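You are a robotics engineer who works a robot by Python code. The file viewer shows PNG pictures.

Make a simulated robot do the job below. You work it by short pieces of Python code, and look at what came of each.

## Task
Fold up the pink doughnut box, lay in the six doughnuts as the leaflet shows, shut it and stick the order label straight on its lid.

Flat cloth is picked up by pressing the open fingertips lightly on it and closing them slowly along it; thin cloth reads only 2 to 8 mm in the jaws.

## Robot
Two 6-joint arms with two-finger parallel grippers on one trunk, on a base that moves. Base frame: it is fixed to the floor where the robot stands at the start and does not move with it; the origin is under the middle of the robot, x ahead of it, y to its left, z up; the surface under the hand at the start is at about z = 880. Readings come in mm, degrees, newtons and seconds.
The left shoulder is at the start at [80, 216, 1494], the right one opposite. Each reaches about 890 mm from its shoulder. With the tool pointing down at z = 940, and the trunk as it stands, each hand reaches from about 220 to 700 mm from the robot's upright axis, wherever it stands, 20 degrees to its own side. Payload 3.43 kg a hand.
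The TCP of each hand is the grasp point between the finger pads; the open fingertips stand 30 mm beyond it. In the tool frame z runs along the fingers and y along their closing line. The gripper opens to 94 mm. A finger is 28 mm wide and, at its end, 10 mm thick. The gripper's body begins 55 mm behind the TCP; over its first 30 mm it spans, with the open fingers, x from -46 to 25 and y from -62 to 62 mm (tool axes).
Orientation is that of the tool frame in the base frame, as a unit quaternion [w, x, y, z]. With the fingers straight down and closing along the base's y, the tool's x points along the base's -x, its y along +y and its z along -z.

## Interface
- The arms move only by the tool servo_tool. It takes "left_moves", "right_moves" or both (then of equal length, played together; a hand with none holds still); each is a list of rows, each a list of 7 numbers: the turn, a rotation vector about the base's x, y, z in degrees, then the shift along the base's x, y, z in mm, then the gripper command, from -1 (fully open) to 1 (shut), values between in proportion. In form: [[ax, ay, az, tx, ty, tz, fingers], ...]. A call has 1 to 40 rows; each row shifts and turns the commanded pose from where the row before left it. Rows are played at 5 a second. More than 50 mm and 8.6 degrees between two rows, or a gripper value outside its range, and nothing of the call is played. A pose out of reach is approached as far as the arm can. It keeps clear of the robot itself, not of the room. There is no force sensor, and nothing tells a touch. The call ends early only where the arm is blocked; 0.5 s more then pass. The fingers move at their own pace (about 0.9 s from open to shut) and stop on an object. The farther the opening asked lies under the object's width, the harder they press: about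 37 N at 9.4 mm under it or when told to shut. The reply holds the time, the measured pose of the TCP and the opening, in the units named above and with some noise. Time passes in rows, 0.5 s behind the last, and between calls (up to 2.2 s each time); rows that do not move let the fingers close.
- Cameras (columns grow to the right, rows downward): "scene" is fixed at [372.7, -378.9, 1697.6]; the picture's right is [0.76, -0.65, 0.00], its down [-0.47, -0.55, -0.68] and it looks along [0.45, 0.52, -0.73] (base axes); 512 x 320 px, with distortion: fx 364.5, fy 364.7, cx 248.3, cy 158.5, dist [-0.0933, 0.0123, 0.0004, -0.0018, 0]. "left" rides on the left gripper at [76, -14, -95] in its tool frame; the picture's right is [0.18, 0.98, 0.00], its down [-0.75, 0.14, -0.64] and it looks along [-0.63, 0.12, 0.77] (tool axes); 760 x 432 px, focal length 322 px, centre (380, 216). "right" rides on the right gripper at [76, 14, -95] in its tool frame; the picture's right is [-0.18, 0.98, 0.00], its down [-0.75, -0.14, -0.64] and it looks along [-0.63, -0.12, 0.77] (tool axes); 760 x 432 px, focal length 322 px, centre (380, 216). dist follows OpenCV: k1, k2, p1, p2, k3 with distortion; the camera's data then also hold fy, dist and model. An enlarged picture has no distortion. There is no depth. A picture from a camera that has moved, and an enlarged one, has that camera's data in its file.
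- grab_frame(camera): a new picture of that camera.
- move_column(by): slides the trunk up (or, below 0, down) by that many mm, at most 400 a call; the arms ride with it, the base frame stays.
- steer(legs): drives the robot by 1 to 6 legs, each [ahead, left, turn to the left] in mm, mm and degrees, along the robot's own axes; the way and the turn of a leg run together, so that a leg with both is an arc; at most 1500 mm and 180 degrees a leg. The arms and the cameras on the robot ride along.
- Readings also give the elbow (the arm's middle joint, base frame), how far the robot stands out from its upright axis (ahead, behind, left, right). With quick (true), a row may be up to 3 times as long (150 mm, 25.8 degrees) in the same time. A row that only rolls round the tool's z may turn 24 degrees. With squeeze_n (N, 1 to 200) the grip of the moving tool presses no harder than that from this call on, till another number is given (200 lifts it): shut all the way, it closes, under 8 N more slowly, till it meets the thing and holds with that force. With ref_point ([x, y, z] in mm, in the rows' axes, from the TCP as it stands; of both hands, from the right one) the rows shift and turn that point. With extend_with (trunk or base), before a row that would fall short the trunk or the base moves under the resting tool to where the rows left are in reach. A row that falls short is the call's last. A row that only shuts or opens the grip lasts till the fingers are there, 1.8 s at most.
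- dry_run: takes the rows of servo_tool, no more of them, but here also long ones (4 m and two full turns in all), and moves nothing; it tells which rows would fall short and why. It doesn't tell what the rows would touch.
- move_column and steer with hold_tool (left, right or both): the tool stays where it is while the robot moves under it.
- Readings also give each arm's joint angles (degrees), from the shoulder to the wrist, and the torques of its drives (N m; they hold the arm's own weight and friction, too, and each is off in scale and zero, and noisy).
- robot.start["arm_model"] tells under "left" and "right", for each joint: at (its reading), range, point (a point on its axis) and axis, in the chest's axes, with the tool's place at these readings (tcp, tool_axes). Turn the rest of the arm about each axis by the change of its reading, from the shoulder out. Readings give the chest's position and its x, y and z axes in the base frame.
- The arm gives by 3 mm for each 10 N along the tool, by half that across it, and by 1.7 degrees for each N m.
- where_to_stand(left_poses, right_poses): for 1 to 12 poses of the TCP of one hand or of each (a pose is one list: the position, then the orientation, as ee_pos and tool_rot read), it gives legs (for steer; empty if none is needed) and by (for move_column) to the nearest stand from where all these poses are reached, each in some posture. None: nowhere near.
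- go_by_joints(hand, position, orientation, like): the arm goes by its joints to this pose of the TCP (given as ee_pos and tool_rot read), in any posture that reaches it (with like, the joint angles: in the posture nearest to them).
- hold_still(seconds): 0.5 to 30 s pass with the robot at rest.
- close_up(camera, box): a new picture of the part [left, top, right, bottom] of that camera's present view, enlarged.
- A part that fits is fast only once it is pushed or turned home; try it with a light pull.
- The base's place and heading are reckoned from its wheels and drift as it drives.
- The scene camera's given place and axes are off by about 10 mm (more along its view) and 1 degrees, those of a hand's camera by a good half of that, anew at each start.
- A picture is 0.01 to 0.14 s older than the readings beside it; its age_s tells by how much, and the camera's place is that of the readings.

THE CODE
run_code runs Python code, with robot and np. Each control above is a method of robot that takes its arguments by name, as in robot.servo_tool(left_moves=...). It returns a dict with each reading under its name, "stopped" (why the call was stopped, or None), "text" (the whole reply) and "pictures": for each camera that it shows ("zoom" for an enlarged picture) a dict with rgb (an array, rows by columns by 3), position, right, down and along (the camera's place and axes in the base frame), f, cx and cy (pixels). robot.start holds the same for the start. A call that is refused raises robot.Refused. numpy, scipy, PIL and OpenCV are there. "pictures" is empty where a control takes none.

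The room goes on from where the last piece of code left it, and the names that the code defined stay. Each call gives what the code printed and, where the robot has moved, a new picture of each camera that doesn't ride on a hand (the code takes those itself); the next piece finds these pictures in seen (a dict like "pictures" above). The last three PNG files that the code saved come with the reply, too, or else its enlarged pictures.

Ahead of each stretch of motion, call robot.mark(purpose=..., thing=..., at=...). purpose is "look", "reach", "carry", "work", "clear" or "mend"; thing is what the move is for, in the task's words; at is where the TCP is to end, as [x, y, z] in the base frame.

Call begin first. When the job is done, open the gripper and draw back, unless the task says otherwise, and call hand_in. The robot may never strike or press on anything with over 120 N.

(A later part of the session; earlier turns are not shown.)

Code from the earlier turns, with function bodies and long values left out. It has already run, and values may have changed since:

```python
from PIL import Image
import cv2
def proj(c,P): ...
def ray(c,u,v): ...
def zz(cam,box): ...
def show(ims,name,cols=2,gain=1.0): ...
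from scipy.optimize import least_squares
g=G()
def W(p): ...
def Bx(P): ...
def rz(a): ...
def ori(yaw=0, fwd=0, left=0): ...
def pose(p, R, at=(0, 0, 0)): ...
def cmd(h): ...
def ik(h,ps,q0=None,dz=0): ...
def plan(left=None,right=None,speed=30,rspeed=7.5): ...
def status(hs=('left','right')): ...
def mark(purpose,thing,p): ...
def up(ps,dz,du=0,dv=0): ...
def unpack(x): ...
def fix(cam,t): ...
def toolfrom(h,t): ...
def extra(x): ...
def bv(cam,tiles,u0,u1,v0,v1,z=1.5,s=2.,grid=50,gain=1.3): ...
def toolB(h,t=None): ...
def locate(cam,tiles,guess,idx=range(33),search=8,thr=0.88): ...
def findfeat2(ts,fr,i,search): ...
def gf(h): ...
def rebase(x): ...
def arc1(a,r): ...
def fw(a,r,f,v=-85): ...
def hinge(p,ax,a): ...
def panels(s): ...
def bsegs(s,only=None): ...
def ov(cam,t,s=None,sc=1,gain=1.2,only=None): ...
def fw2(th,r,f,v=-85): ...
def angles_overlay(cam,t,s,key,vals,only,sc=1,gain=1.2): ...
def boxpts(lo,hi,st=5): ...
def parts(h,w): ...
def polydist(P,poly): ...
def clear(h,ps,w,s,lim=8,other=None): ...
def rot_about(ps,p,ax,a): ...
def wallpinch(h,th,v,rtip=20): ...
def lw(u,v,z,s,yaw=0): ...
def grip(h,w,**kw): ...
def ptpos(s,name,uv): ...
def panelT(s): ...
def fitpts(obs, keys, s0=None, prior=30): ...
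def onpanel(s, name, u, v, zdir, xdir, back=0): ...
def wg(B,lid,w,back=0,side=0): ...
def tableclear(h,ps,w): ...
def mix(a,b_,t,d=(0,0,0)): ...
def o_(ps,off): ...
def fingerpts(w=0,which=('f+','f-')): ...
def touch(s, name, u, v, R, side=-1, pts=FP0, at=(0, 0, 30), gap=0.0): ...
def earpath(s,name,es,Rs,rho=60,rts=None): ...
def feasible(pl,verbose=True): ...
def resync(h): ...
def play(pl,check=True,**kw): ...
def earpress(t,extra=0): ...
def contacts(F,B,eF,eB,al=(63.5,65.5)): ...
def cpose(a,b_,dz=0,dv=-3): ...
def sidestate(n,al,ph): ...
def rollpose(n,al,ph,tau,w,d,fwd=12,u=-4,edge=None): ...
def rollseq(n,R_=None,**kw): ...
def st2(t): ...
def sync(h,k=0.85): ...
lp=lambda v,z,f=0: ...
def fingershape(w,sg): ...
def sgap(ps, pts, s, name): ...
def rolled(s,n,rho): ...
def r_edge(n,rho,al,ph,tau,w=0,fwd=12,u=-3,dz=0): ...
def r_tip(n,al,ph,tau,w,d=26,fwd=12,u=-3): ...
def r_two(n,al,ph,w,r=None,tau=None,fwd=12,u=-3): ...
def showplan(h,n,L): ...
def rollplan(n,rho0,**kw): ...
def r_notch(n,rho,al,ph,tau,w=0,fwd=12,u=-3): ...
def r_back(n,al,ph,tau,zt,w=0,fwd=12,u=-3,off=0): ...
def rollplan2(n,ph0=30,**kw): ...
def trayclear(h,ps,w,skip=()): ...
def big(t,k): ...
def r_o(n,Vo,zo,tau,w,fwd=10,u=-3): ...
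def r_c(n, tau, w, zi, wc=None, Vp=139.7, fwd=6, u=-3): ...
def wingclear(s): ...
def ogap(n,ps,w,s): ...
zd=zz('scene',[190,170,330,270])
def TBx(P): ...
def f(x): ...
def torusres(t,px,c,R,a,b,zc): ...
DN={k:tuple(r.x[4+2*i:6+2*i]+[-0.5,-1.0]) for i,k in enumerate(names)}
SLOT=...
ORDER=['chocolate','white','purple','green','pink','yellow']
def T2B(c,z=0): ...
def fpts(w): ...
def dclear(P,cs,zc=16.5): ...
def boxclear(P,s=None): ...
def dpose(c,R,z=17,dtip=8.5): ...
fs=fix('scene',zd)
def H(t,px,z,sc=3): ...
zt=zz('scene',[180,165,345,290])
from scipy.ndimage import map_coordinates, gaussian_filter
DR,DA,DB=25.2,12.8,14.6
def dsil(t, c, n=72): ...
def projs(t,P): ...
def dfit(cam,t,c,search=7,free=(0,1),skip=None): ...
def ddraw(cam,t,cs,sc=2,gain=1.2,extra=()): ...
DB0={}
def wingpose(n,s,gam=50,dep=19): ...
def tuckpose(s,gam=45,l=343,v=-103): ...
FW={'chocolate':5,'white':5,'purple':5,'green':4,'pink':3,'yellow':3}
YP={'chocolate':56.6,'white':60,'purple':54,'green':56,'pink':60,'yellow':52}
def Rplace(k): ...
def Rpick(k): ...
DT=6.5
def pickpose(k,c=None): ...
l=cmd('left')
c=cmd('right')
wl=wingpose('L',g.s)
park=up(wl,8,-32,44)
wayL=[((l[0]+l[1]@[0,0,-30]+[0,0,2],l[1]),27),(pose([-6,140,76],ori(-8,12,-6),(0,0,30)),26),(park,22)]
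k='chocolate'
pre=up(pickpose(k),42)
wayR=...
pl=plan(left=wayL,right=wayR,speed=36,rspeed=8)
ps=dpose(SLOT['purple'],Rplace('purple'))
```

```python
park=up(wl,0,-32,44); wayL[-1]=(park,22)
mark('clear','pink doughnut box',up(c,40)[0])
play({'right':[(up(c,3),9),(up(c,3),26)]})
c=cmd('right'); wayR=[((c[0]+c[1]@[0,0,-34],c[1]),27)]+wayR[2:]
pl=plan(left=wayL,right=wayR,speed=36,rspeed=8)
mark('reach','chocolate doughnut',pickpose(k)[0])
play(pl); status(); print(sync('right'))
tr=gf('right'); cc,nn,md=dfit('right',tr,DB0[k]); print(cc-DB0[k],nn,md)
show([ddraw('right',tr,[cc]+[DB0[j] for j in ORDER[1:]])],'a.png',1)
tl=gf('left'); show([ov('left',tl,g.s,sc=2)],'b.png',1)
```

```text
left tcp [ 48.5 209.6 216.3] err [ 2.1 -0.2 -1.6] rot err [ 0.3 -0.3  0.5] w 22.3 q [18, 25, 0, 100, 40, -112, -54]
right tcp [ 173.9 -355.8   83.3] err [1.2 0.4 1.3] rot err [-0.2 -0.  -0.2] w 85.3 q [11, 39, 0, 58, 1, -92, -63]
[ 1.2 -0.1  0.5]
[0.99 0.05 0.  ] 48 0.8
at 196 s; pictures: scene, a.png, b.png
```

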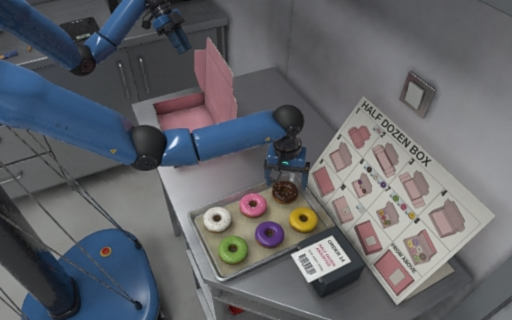

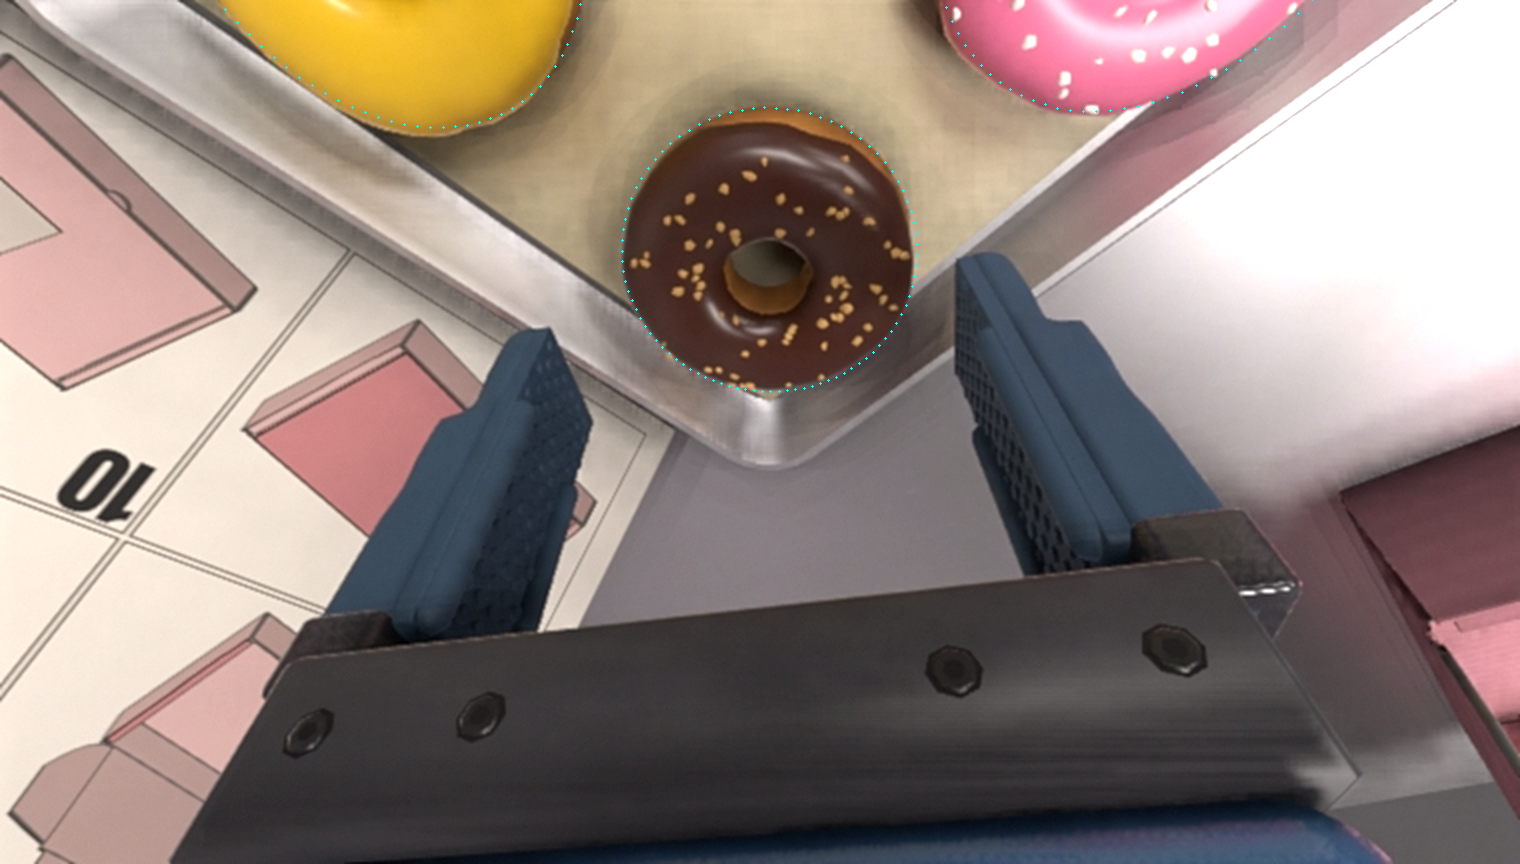

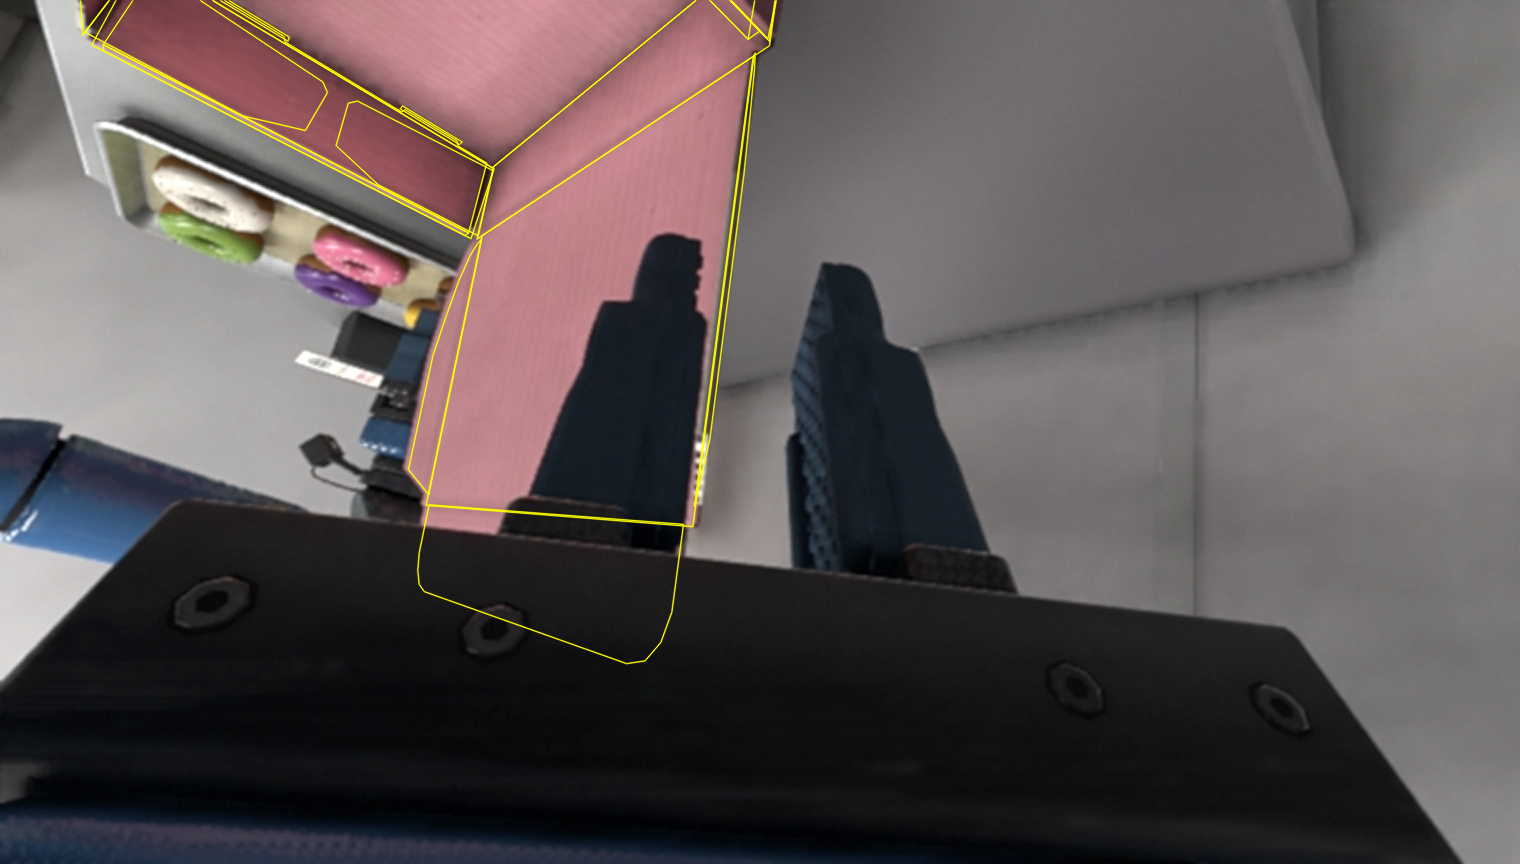

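```python
def take(k,cc,w=84):
    ps=pickpose(k,cc); mark('reach',k+' doughnut',ps[0])
    play({'right':[(up(ps,22),w),(up(ps,7),w),(ps,w)]})
    play({'right':[(ps,66)]},squeeze_n=5); status(['right']); return ps
ps=take(k,(cc+DB0[k])/2)
tr=gf('right'); c2,nn,md=dfit('right',tr,cc,4); P,R=toolB('right',tr); print(c2,nn,md,'in tool',((c2-P)@R).round(1))
show([ddraw('right',tr,[c2])],'a.png',1)
```

```text
right tcp [ 174.6 -356.5   40.5] err [ 1.4 -0.3  0.5] rot err [ 0.2  0.2 -0.2] w 72.8 q [11, 40, 0, 49, 2, -84, -63]
[ 174.76 -356.17   15.  ] 37 0.96 in tool [ 0.8  1.3 24. ]
at 199 s; pictures: scene, a.png
```

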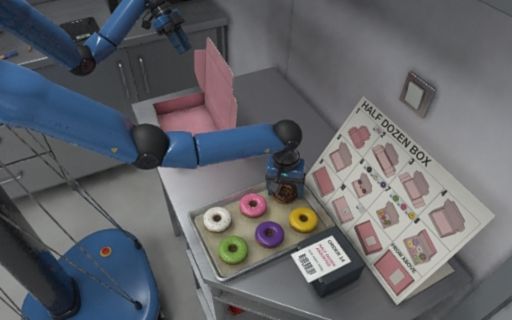

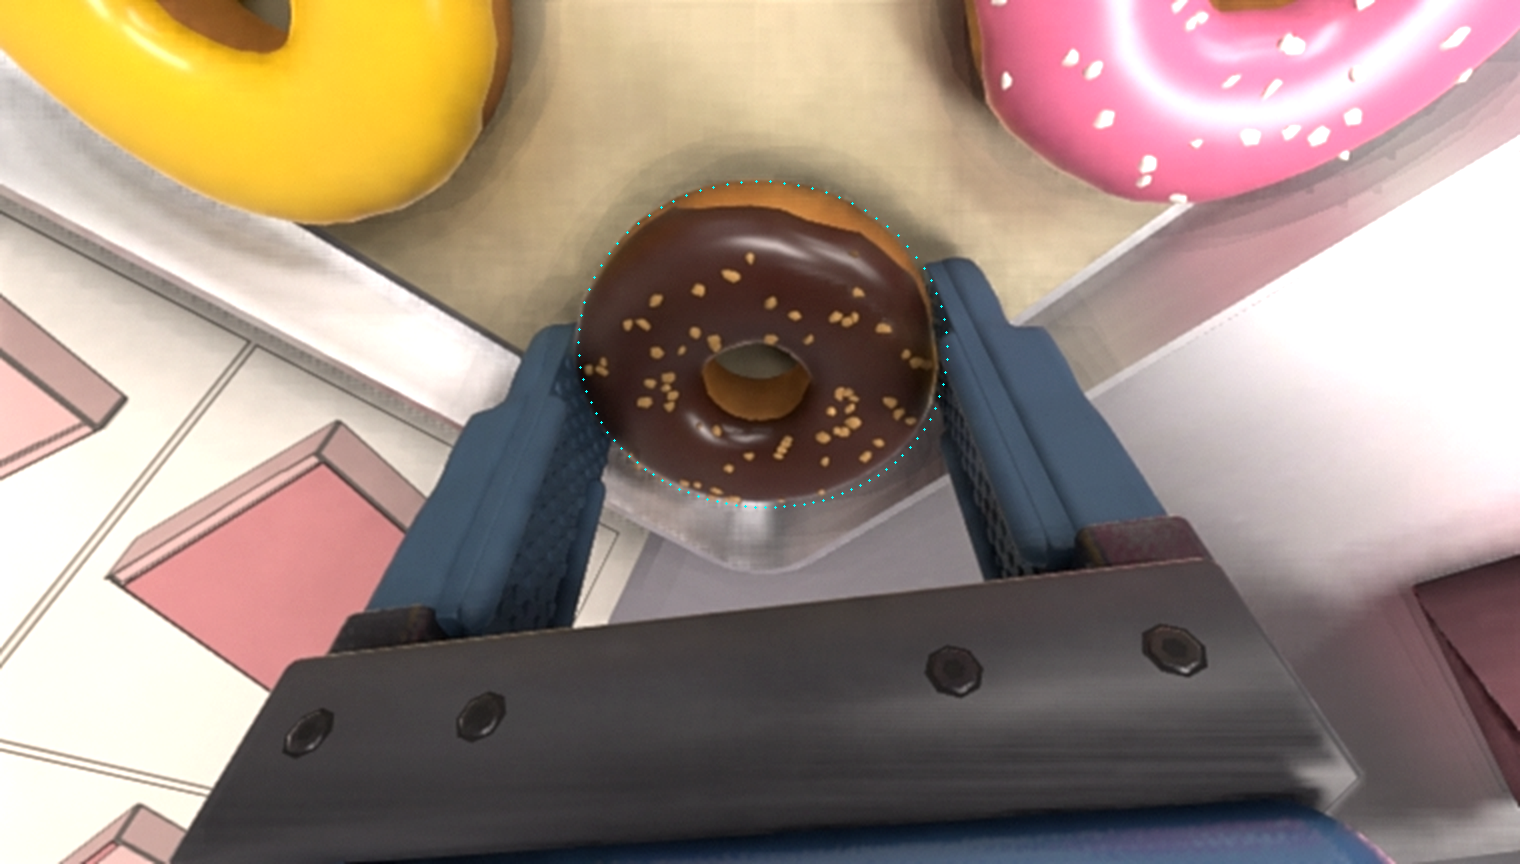

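```python
def placepose(k,off=(0,0,0),du=0,dv=0):
    R=Rplace(k); return pose([SLOT[k][0]+du,SLOT[k][1]+dv,17.8],R,np.array([off[0],0,30-DT]))
def carry(k,ps,hz=60):
    pp=placepose(k); R=pp[1]; above=up(pp,hz,-3 if SLOT[k][0]>0 else 2,0)
    way=[(up(ps,14),66,14),(up(ps,46,-10 if ps[0][0]>100 else 0,6),66,26)]
    if ps[0][0]>40 and SLOT[k][0]>0: way.append(((np.array([28,-240,pp[0][2]+hz+3]),R),66))
    else:
        m=ps[0]+(above[0]-ps[0])*(-215-ps[0][1])/(above[0][1]-ps[0][1]); way.append(((np.array([min(m[0],28),-215,pp[0][2]+hz+3]),R),66))
    way+=[(up(above,2,0,-22),66),(above,66,16)]
    pl=plan(right=way,speed=42,rspeed=8)
    bad=[(i,c) for i,(p,w) in enumerate(pl['right']) for c in clear('right',p,74,g.s,5)]
    return pl,bad
pl,bad=carry(k,ps); print(bad); feasible(pl); print([p[0].round().tolist() for p,w in pl['right']])
mark('carry',k+' doughnut',placepose(k)[0])
if not bad:
    play(pl); status(['right']); print(sync('right'))
    tr=gf('right'); P,R=toolB('right',tr); c2,nn,md=dfit('right',tr,P+R@[0,0,24.5],4); print(c2,nn,md,'in tool',((c2-P)@R).round(1))
    show([ov('right',tr,g.s,sc=2)],'a.png',1)
```

```text
[]
right 12 rows; ik err 0.0 margin 4 min [ -22   15    0   52   -2 -111  -63] max [ 11  40   0 101   2 -87 -19]
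[[173.0, -356.0, 53.0], [167.0, -352.0, 75.0], [147.0, -337.0, 88.0], [117.0, -313.0, 92.0], [87.0, -288.0, 96.0], [57.0, -263.0, 100.0], [28.0, -238.0, 104.0], [30.0, -199.0, 104.0], [32.0, -160.0, 104.0], [34.0, -121.0, 103.0], [34.0, -93.0, 103.0], [34.0, -78.0, 101.0]]
right tcp [ 34.1 -79.  101.9] err [-0.4 -0.5  0.6] rot err [-0.1 -0.1 -0. ] w 72.8 q [-22, 23, 0, 89, -2, -107, -19]
[-0.4 -1.1 -0.6]
[ 35.65 -80.51  76.21] 29 0.72 in tool [ 1.  -0.2 24.5]
at 201 s; pictures: scene, a.png
```

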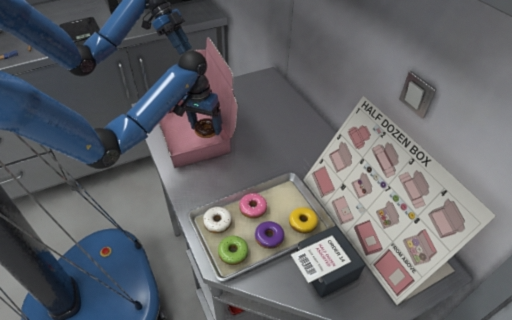

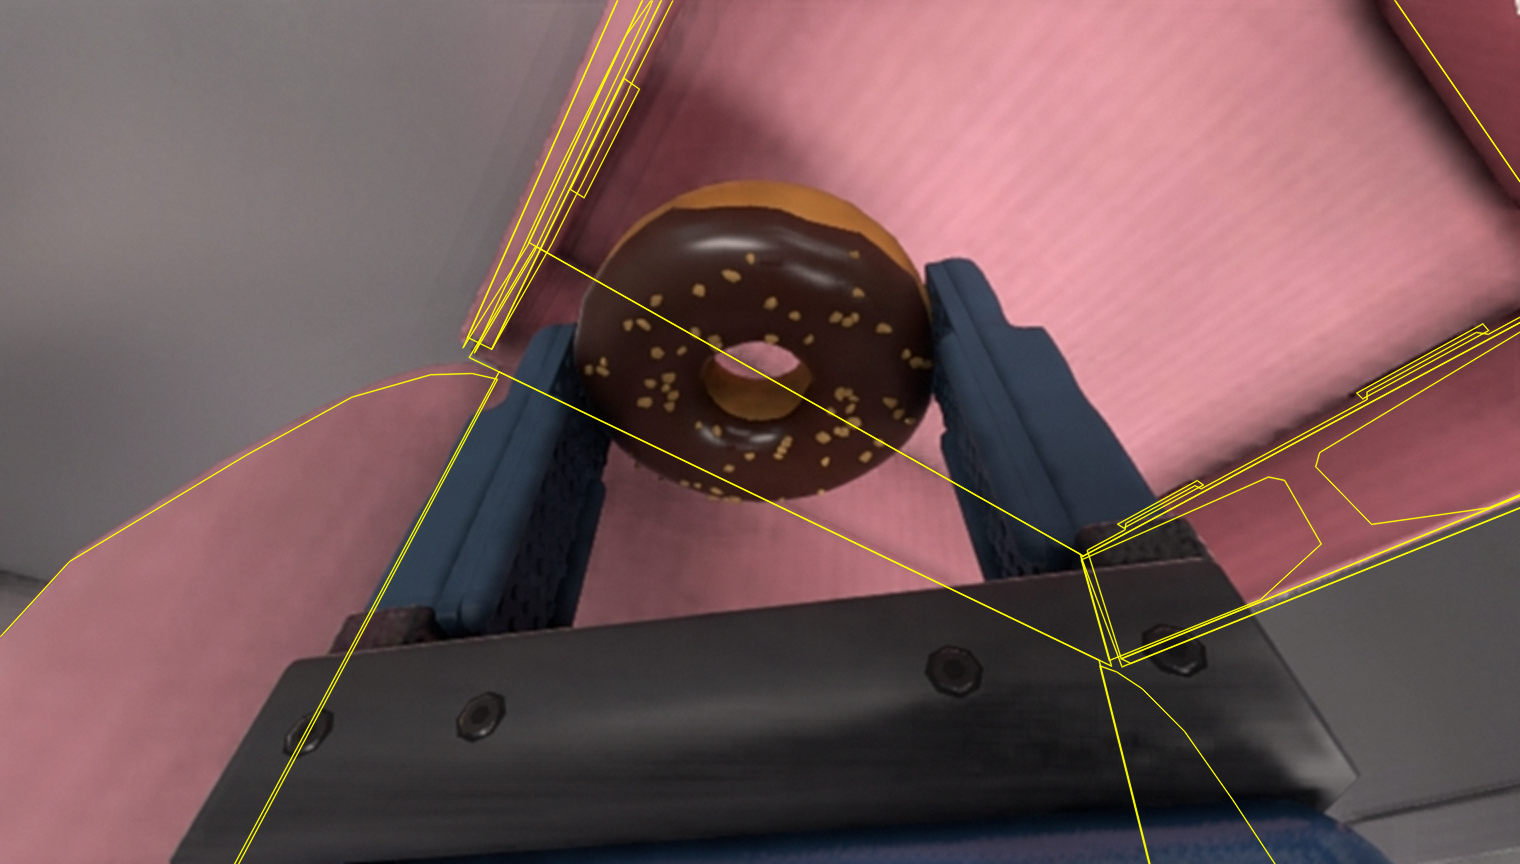

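```python
def put(k,offx=0.,w=80,du=0,dv=0):
    pp=placepose(k,(offx,0,0),du,dv); mark('carry',k+' doughnut',pp[0]); sh=-1 if SLOT[k][0]>0 else 0.5
    play({'right':[(up(pp,40,2*sh),66),(up(pp,20,sh),66),(up(pp,6),66),(pp,66)]}); status(['right'])
    play({'right':[(pp,w)]}); return pp
pp=put(k,0.8); status(['right'])
tr=gf('right'); c2,nn,md=dfit('right',tr,[*SLOT[k],15.5],4); print(c2.round(1),nn,md)
show([ddraw('right',tr,[c2])],'a.png',1)
```

```text
right tcp [ 37.7 -77.   40.5] err [-0.3  0.9 -0.8] rot err [ 0.1 -0.1  0. ] w 72.8 q [-22, 22, 0, 79, -2, -97, -19]
right tcp [ 37.2 -76.1  41.3] err [-0.8  1.8 -0. ] rot err [ 0.1 -0.1  0. ] w 80.1 q [-22, 22, 0, 80, -2, -97, -19]
[ 38.5 -77.9  15.5] 36 0.41
at 204 s; pictures: scene, a.png
```

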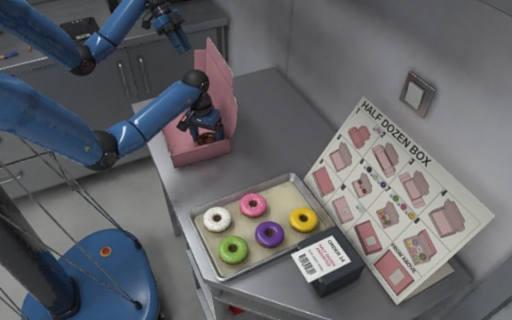

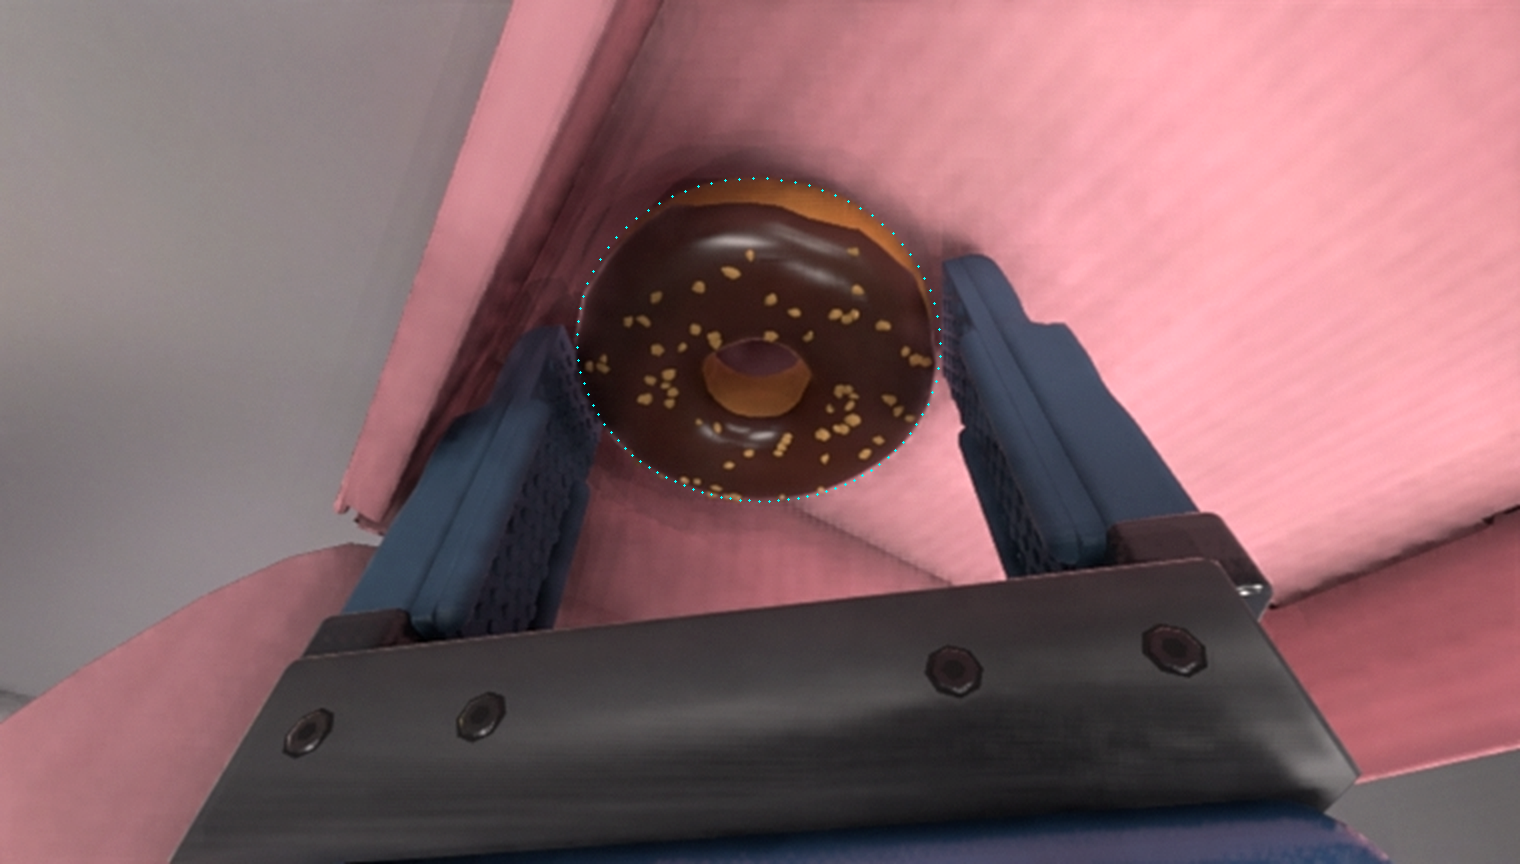

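```python
PL={'chocolate':c2}; DA=12.2
def fetch(k,pp,w0=80):
    pre=up(pickpose(k),40); R=pp[1]
    top=up(pp,58,-3 if pp[0][0]>0 else 2)
    f=(-205-top[0][1])/(pre[0][1]-top[0][1]); mid=mix(top,pre,f); mid=(np.array([min(mid[0][0],28),-205,top[0][2]+2]),mid[1])
    way=[(up(pp,26),w0,22),(top,w0,30),(mid,83),(up(pre,4,*(8*(mid[0]-pre[0])[:2]/np.linalg.norm((mid[0]-pre[0])[:2]))),85),(pre,85,14)]
    pl=plan(right=way,speed=44,rspeed=8)
    bad=[(i,c) for i,(p,w) in enumerate(pl['right']) if i>1 for c in clear('right',p,w,g.s,4)]
    print(bad,[p[0].round().tolist() for p,w in pl['right']])
    if bad: raise RuntimeError('check')
    mark('reach',k+' doughnut',pickpose(k)[0]); play(pl); print('sync',sync('right'))
    tr=gf('right'); cc,nn,md=dfit('right',tr,DB0[k]); print('seen',(cc-DB0[k]).round(1),nn,md); return tr,cc
k='white'; tr,cc=fetch(k,pp); show([ddraw('right',tr,[cc])],'a.png',1)
```

```text
[] [[38.0, -78.0, 62.0], [36.0, -78.0, 89.0], [29.0, -105.0, 100.0], [19.0, -146.0, 100.0], [9.0, -187.0, 101.0], [-0.0, -228.0, 99.0], [-10.0, -268.0, 94.0], [-19.0, -309.0, 90.0], [-29.0, -350.0, 85.0], [-34.0, -372.0, 80.0]]
sync [ 2.4 -1.4 -2.9]
seen [ 0.9 -3.   0. ] 48 0.4
at 206 s; pictures: scene, a.png
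```

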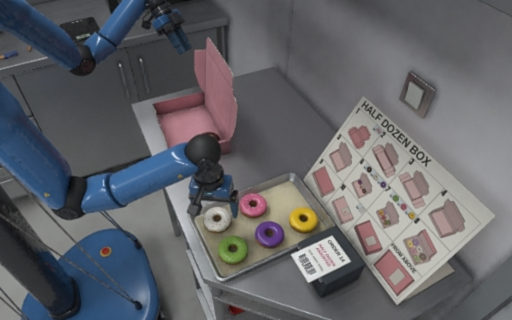

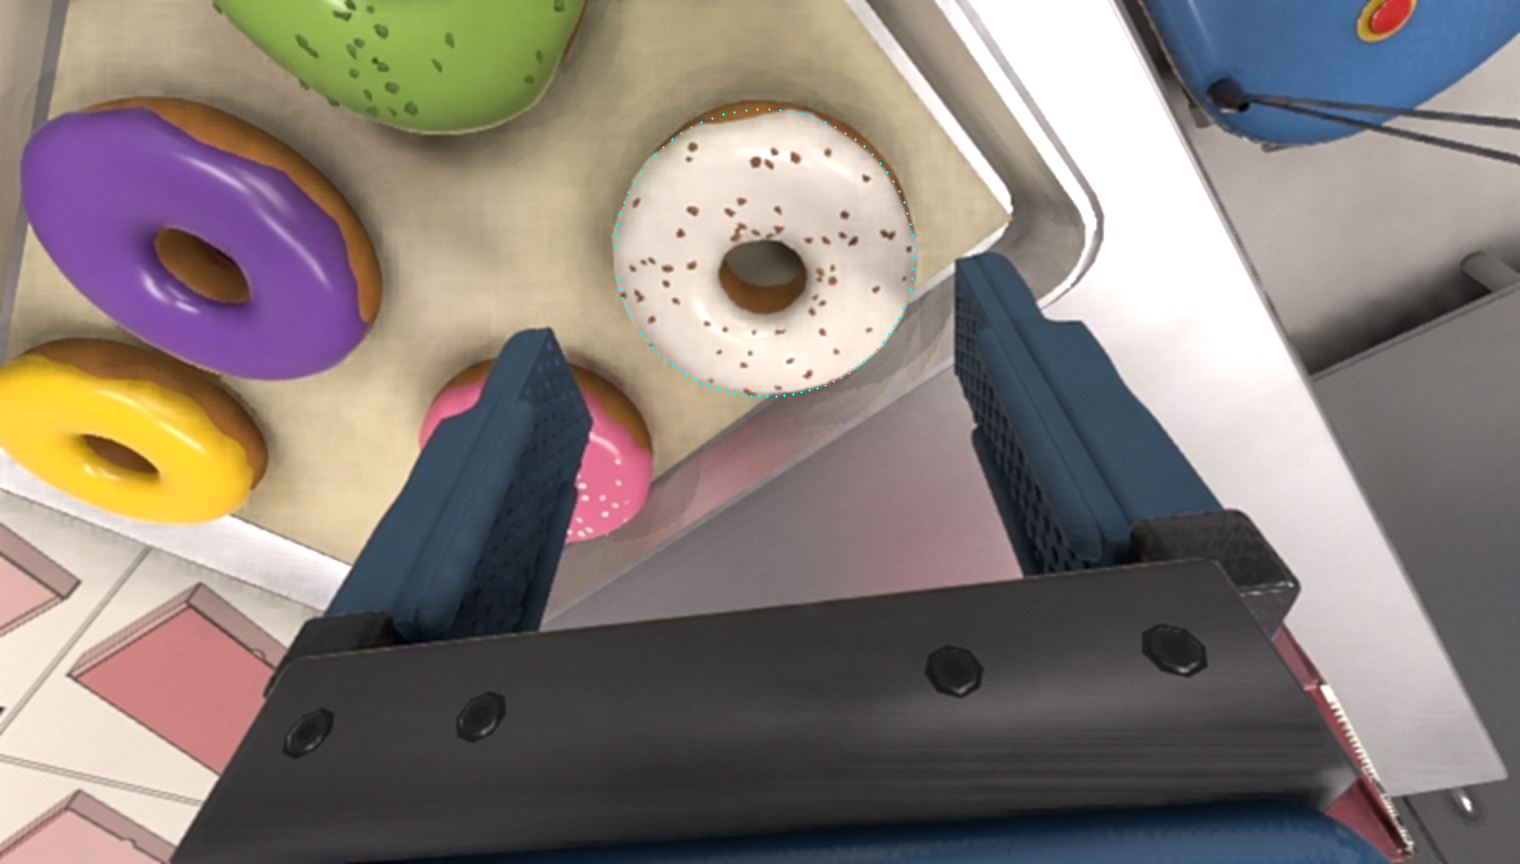

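```python
def held():
    tr=gf('right'); P,R=toolfrom('right',tr); P=Bx(P); R=g.B.T@R
    c2,nn,md=dfit('right',tr,P+R@[0,0,24.5],4); o=(c2-P)@R; print('in tool',o.round(1),nn,md,'w',g.r['right_gripper_width']); return tr,o,c2
def grabcarry(k,cc):
    ps=take(k,cc)
    if not 69<g.r['right_gripper_width']<80: raise RuntimeError('grip')
    pl,bad=carry(k,ps)
    if bad: print(bad); raise RuntimeError('check')
    mark('carry',k+' doughnut',placepose(k)[0]); play(pl); print('sync',sync('right')); return held()
tr,o,c2=grabcarry(k,cc*0.8+DB0[k]*0.2)
show([ddraw('right',tr,[c2]+list(PL.values()))],'a.png',1)
```

```text
right tcp [ -34.2 -370.5   42.3] err [-1.1  3.4  2.3] rot err [ 0.2 -0.   0. ] w 75.1 q [17, 4, 0, 104, 3, -104, -72]
sync [-0.9  1.7  0.6]
in tool [ 1.3 -0.6 24.5] 38 0.86 w 75.1
at 212 s; pictures: scene, a.png
```

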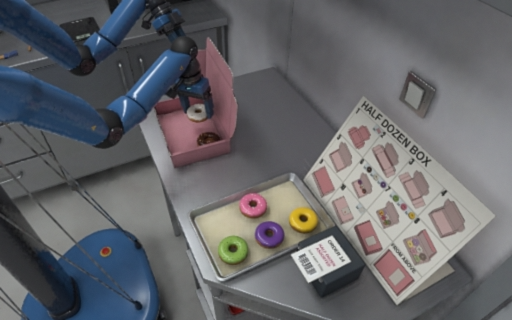

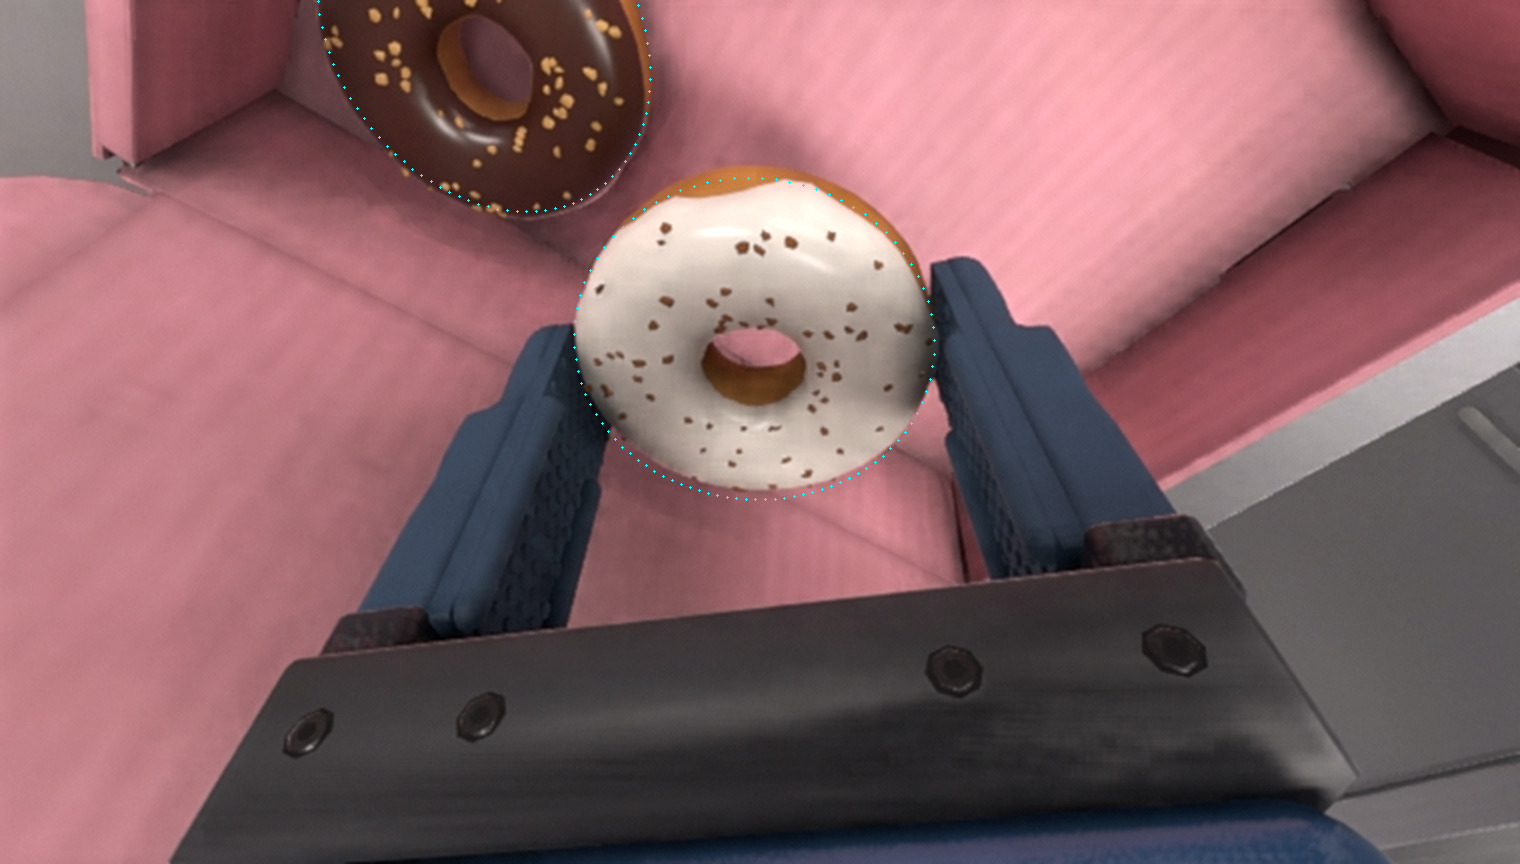

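```python
def put(k,offx=0.,w=80,du=0,dv=0,dz=0):
    pp=up(placepose(k,(offx,0,0),du,dv),dz); mark('carry',k+' doughnut',pp[0]); sh=-1 if SLOT[k][0]>0 else 0.5
    play({'right':[(up(pp,40,2*sh),66),(up(pp,20,sh),66),(up(pp,6),66),(pp,66)]}); status(['right'])
    play({'right':[(pp,w)]})
    t=gf('right'); c2,nn,md=dfit('right',t,[SLOT[k][0]+du,SLOT[k][1]+dv,15.5],3); print('placed',c2.round(1),nn,md); PL[k]=c2
    show([ddraw('right',t,list(PL.values()))],'a.png',1); return pp
DA=12.6
pp=put('white',3.3,81,dz=1.2)
k='purple'; tr,cc=fetch(k,pp,81); show([ddraw('right',tr,[cc])],'b.png',1)
```

```text
right tcp [40.3  1.3 44.7] err [ 0.5 -1.   2. ] rot err [ 0.3 -0.2 -0.1] w 75.1 q [-30, 29, 0, 68, -3, -93, -11]
placed [40.3  0.6 15.5] 43 0.24
[] [[40.0, 2.0, 64.0], [38.0, 2.0, 91.0], [36.0, -25.0, 101.0], [34.0, -68.0, 101.0], [32.0, -110.0, 102.0], [30.0, -152.0, 102.0], [28.0, -195.0, 103.0], [34.0, -236.0, 100.0], [41.0, -278.0, 97.0], [49.0, -319.0, 94.0], [56.0, -361.0, 91.0], [63.0, -403.0, 88.0], [71.0, -444.0, 85.0], [75.0, -466.0, 80.0]]
sync [0.8 0.1 1.2]
seen [ 1.1 -0.7  0. ] 48 0.61
at 217 s; pictures: scene, a.png, b.png
```

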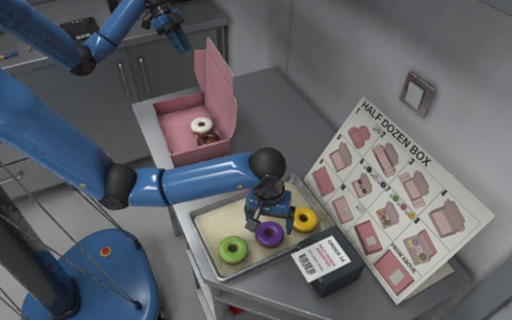

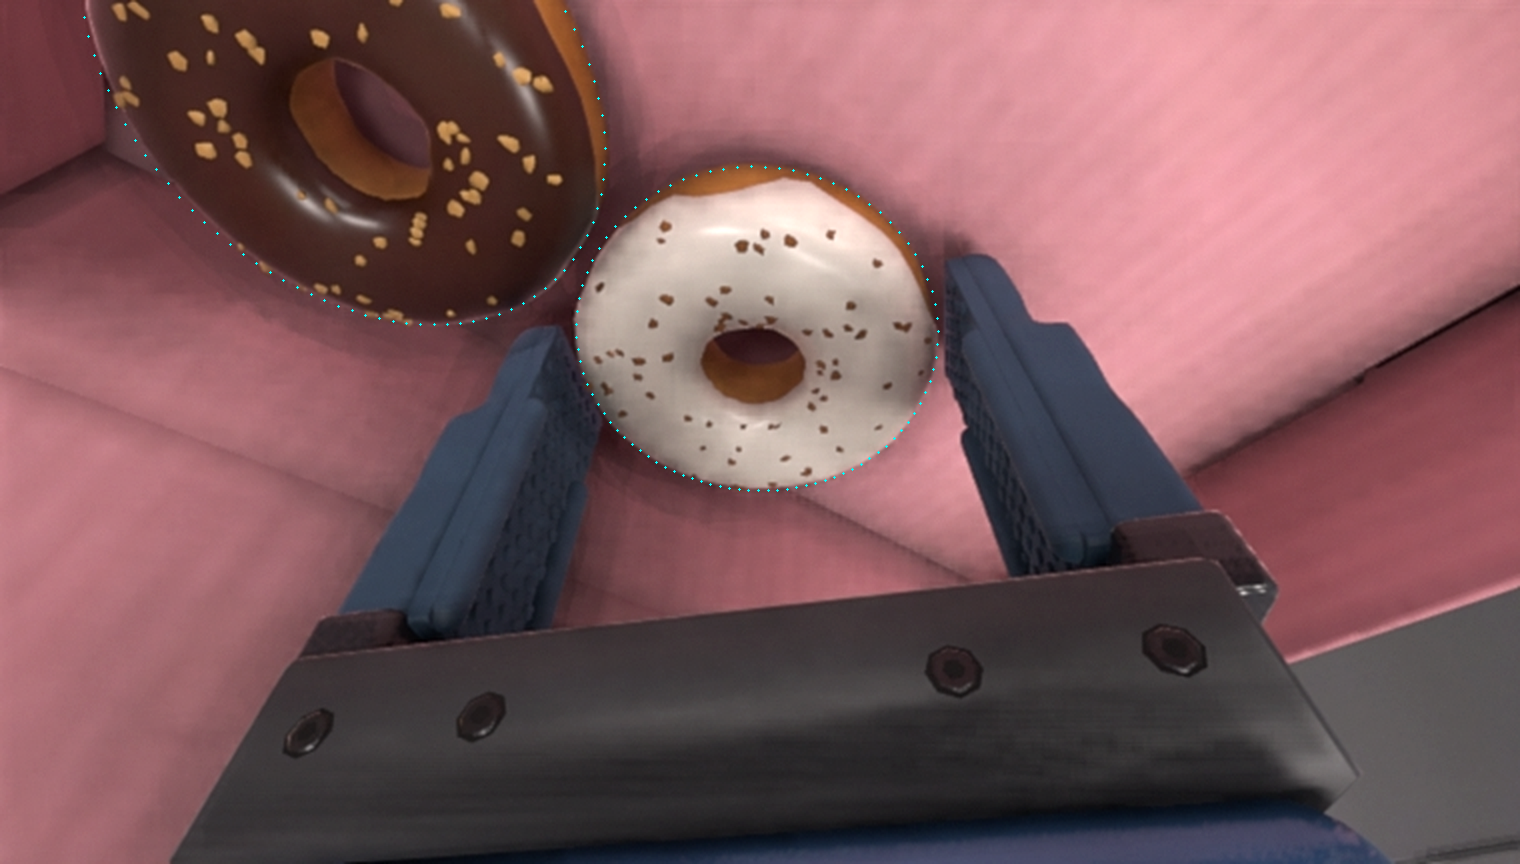

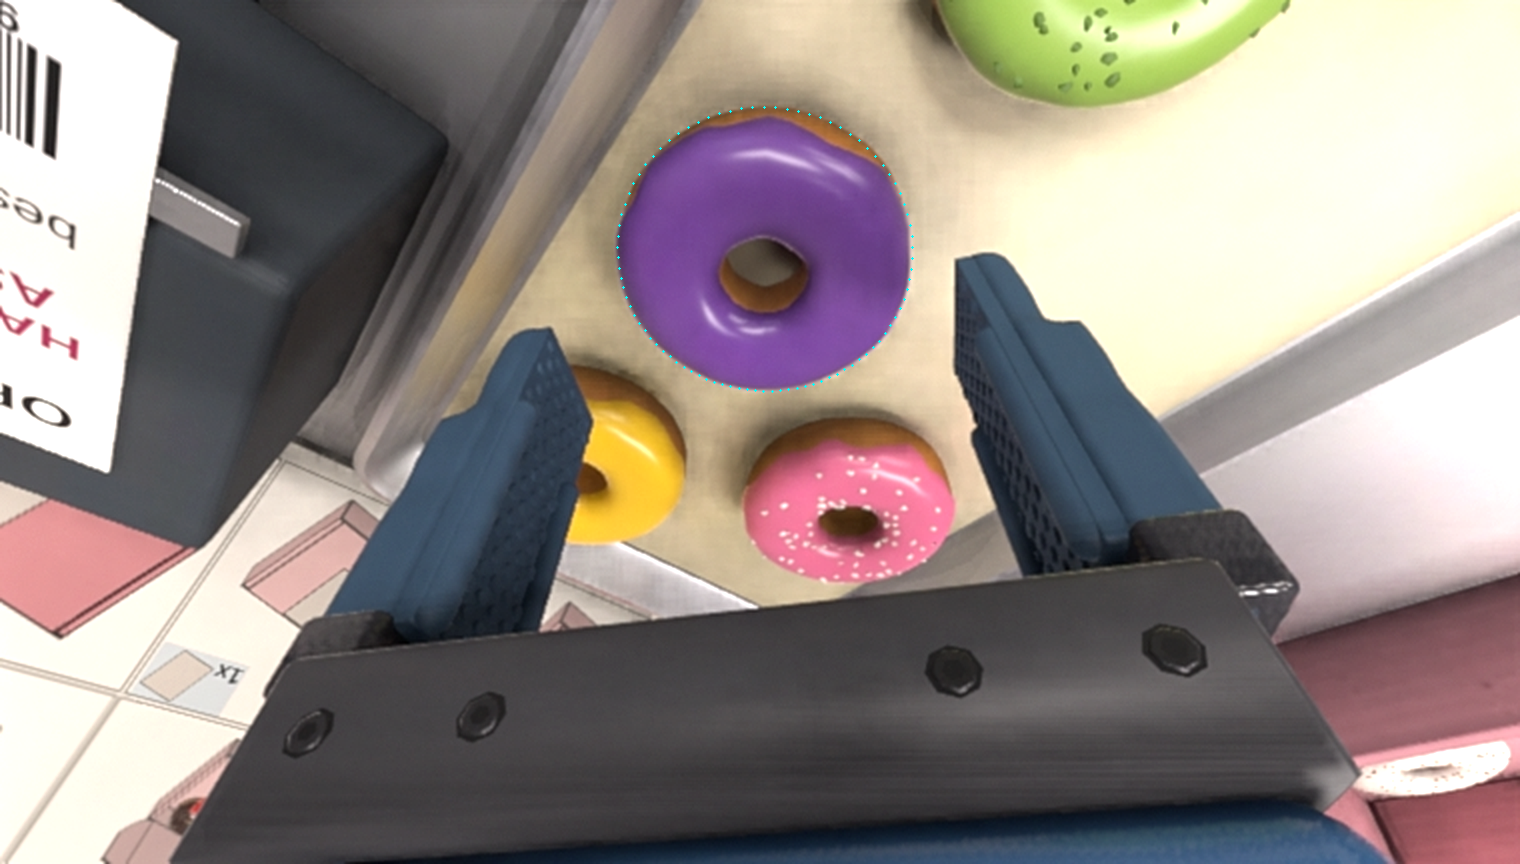

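```python
def tri(views):
    A=np.zeros((3,3)); b=np.zeros(3); rs=[]
    for cam,t,sc,px in views:
        t=fix(cam,t); d=ray(t,px[0]/sc,px[1]/sc); M=np.eye(3)-np.outer(d,d); A+=M; b+=M@t['position']; rs.append((M,t['position']))
    P=np.linalg.solve(A,b); return P,[round(float(np.linalg.norm(M@(P-o))),1) for M,o in rs]
LAB={}
for nme,a,b in (('FL',(178,42),(981,678)),('BL',(108,472),(1296,537)),('bar',(246,219),(1028,621))):
    P,e=tri([('right',tr,2,a),('scene',zt,3,b)]); LAB[nme]=P; print(nme,TBx(P).round(1),e)
trP=tr
ps=pickpose(k,cc); Q=TBx(W(np.vstack([v for kk,v in parts('right',85).items() if kk[0]!='f'])@ps[1].T+ps[0])) if False else (g.O+(np.vstack([v for kk,v in parts('right',85).items() if kk[0]!='f'])@ps[1].T+ps[0])@g.B.T-g.TO)@g.TB
m=Q[:,1]<-490; print('lowest hand part over the dispenser side',Q[m][Q[m][:,2].argmin()].round() if m.any() else None)
show([zt],'a.png',1)
```

```text
FL [  48.  -527.8   74. ] [0.1, 0.1]
BL [ 161.6 -528.1   73.8] [0.3, 0.3]
bar [  71.4 -516.5   72.3] [0.0, 0.0]
lowest hand part over the dispenser side [ -24. -492.  115.]
at 217 s; pictures: a.png
```

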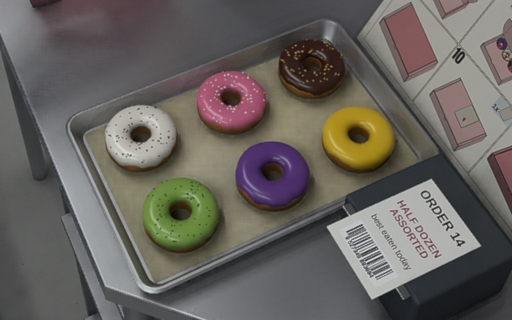

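```python
tr,o,c2=grabcarry(k,cc*0.8+DB0[k]*0.2)
show([ddraw('right',tr,[c2]+list(PL.values()))],'a.png',1); show([ov('right',tr,g.s,sc=2)],'b.png',1)
```

```text
right tcp [  74.9 -464.7   39.2] err [-0.8  1.9 -0.8] rot err [-0.   0.2 -0.1] w 74.1 q [24, 25, 0, 74, 2, -95, -74]
sync [0.2 1.5 0. ]
in tool [ 1.   0.3 24.4] 36 0.39 w 74.2
at 224 s; pictures: scene, a.png, b.png
```

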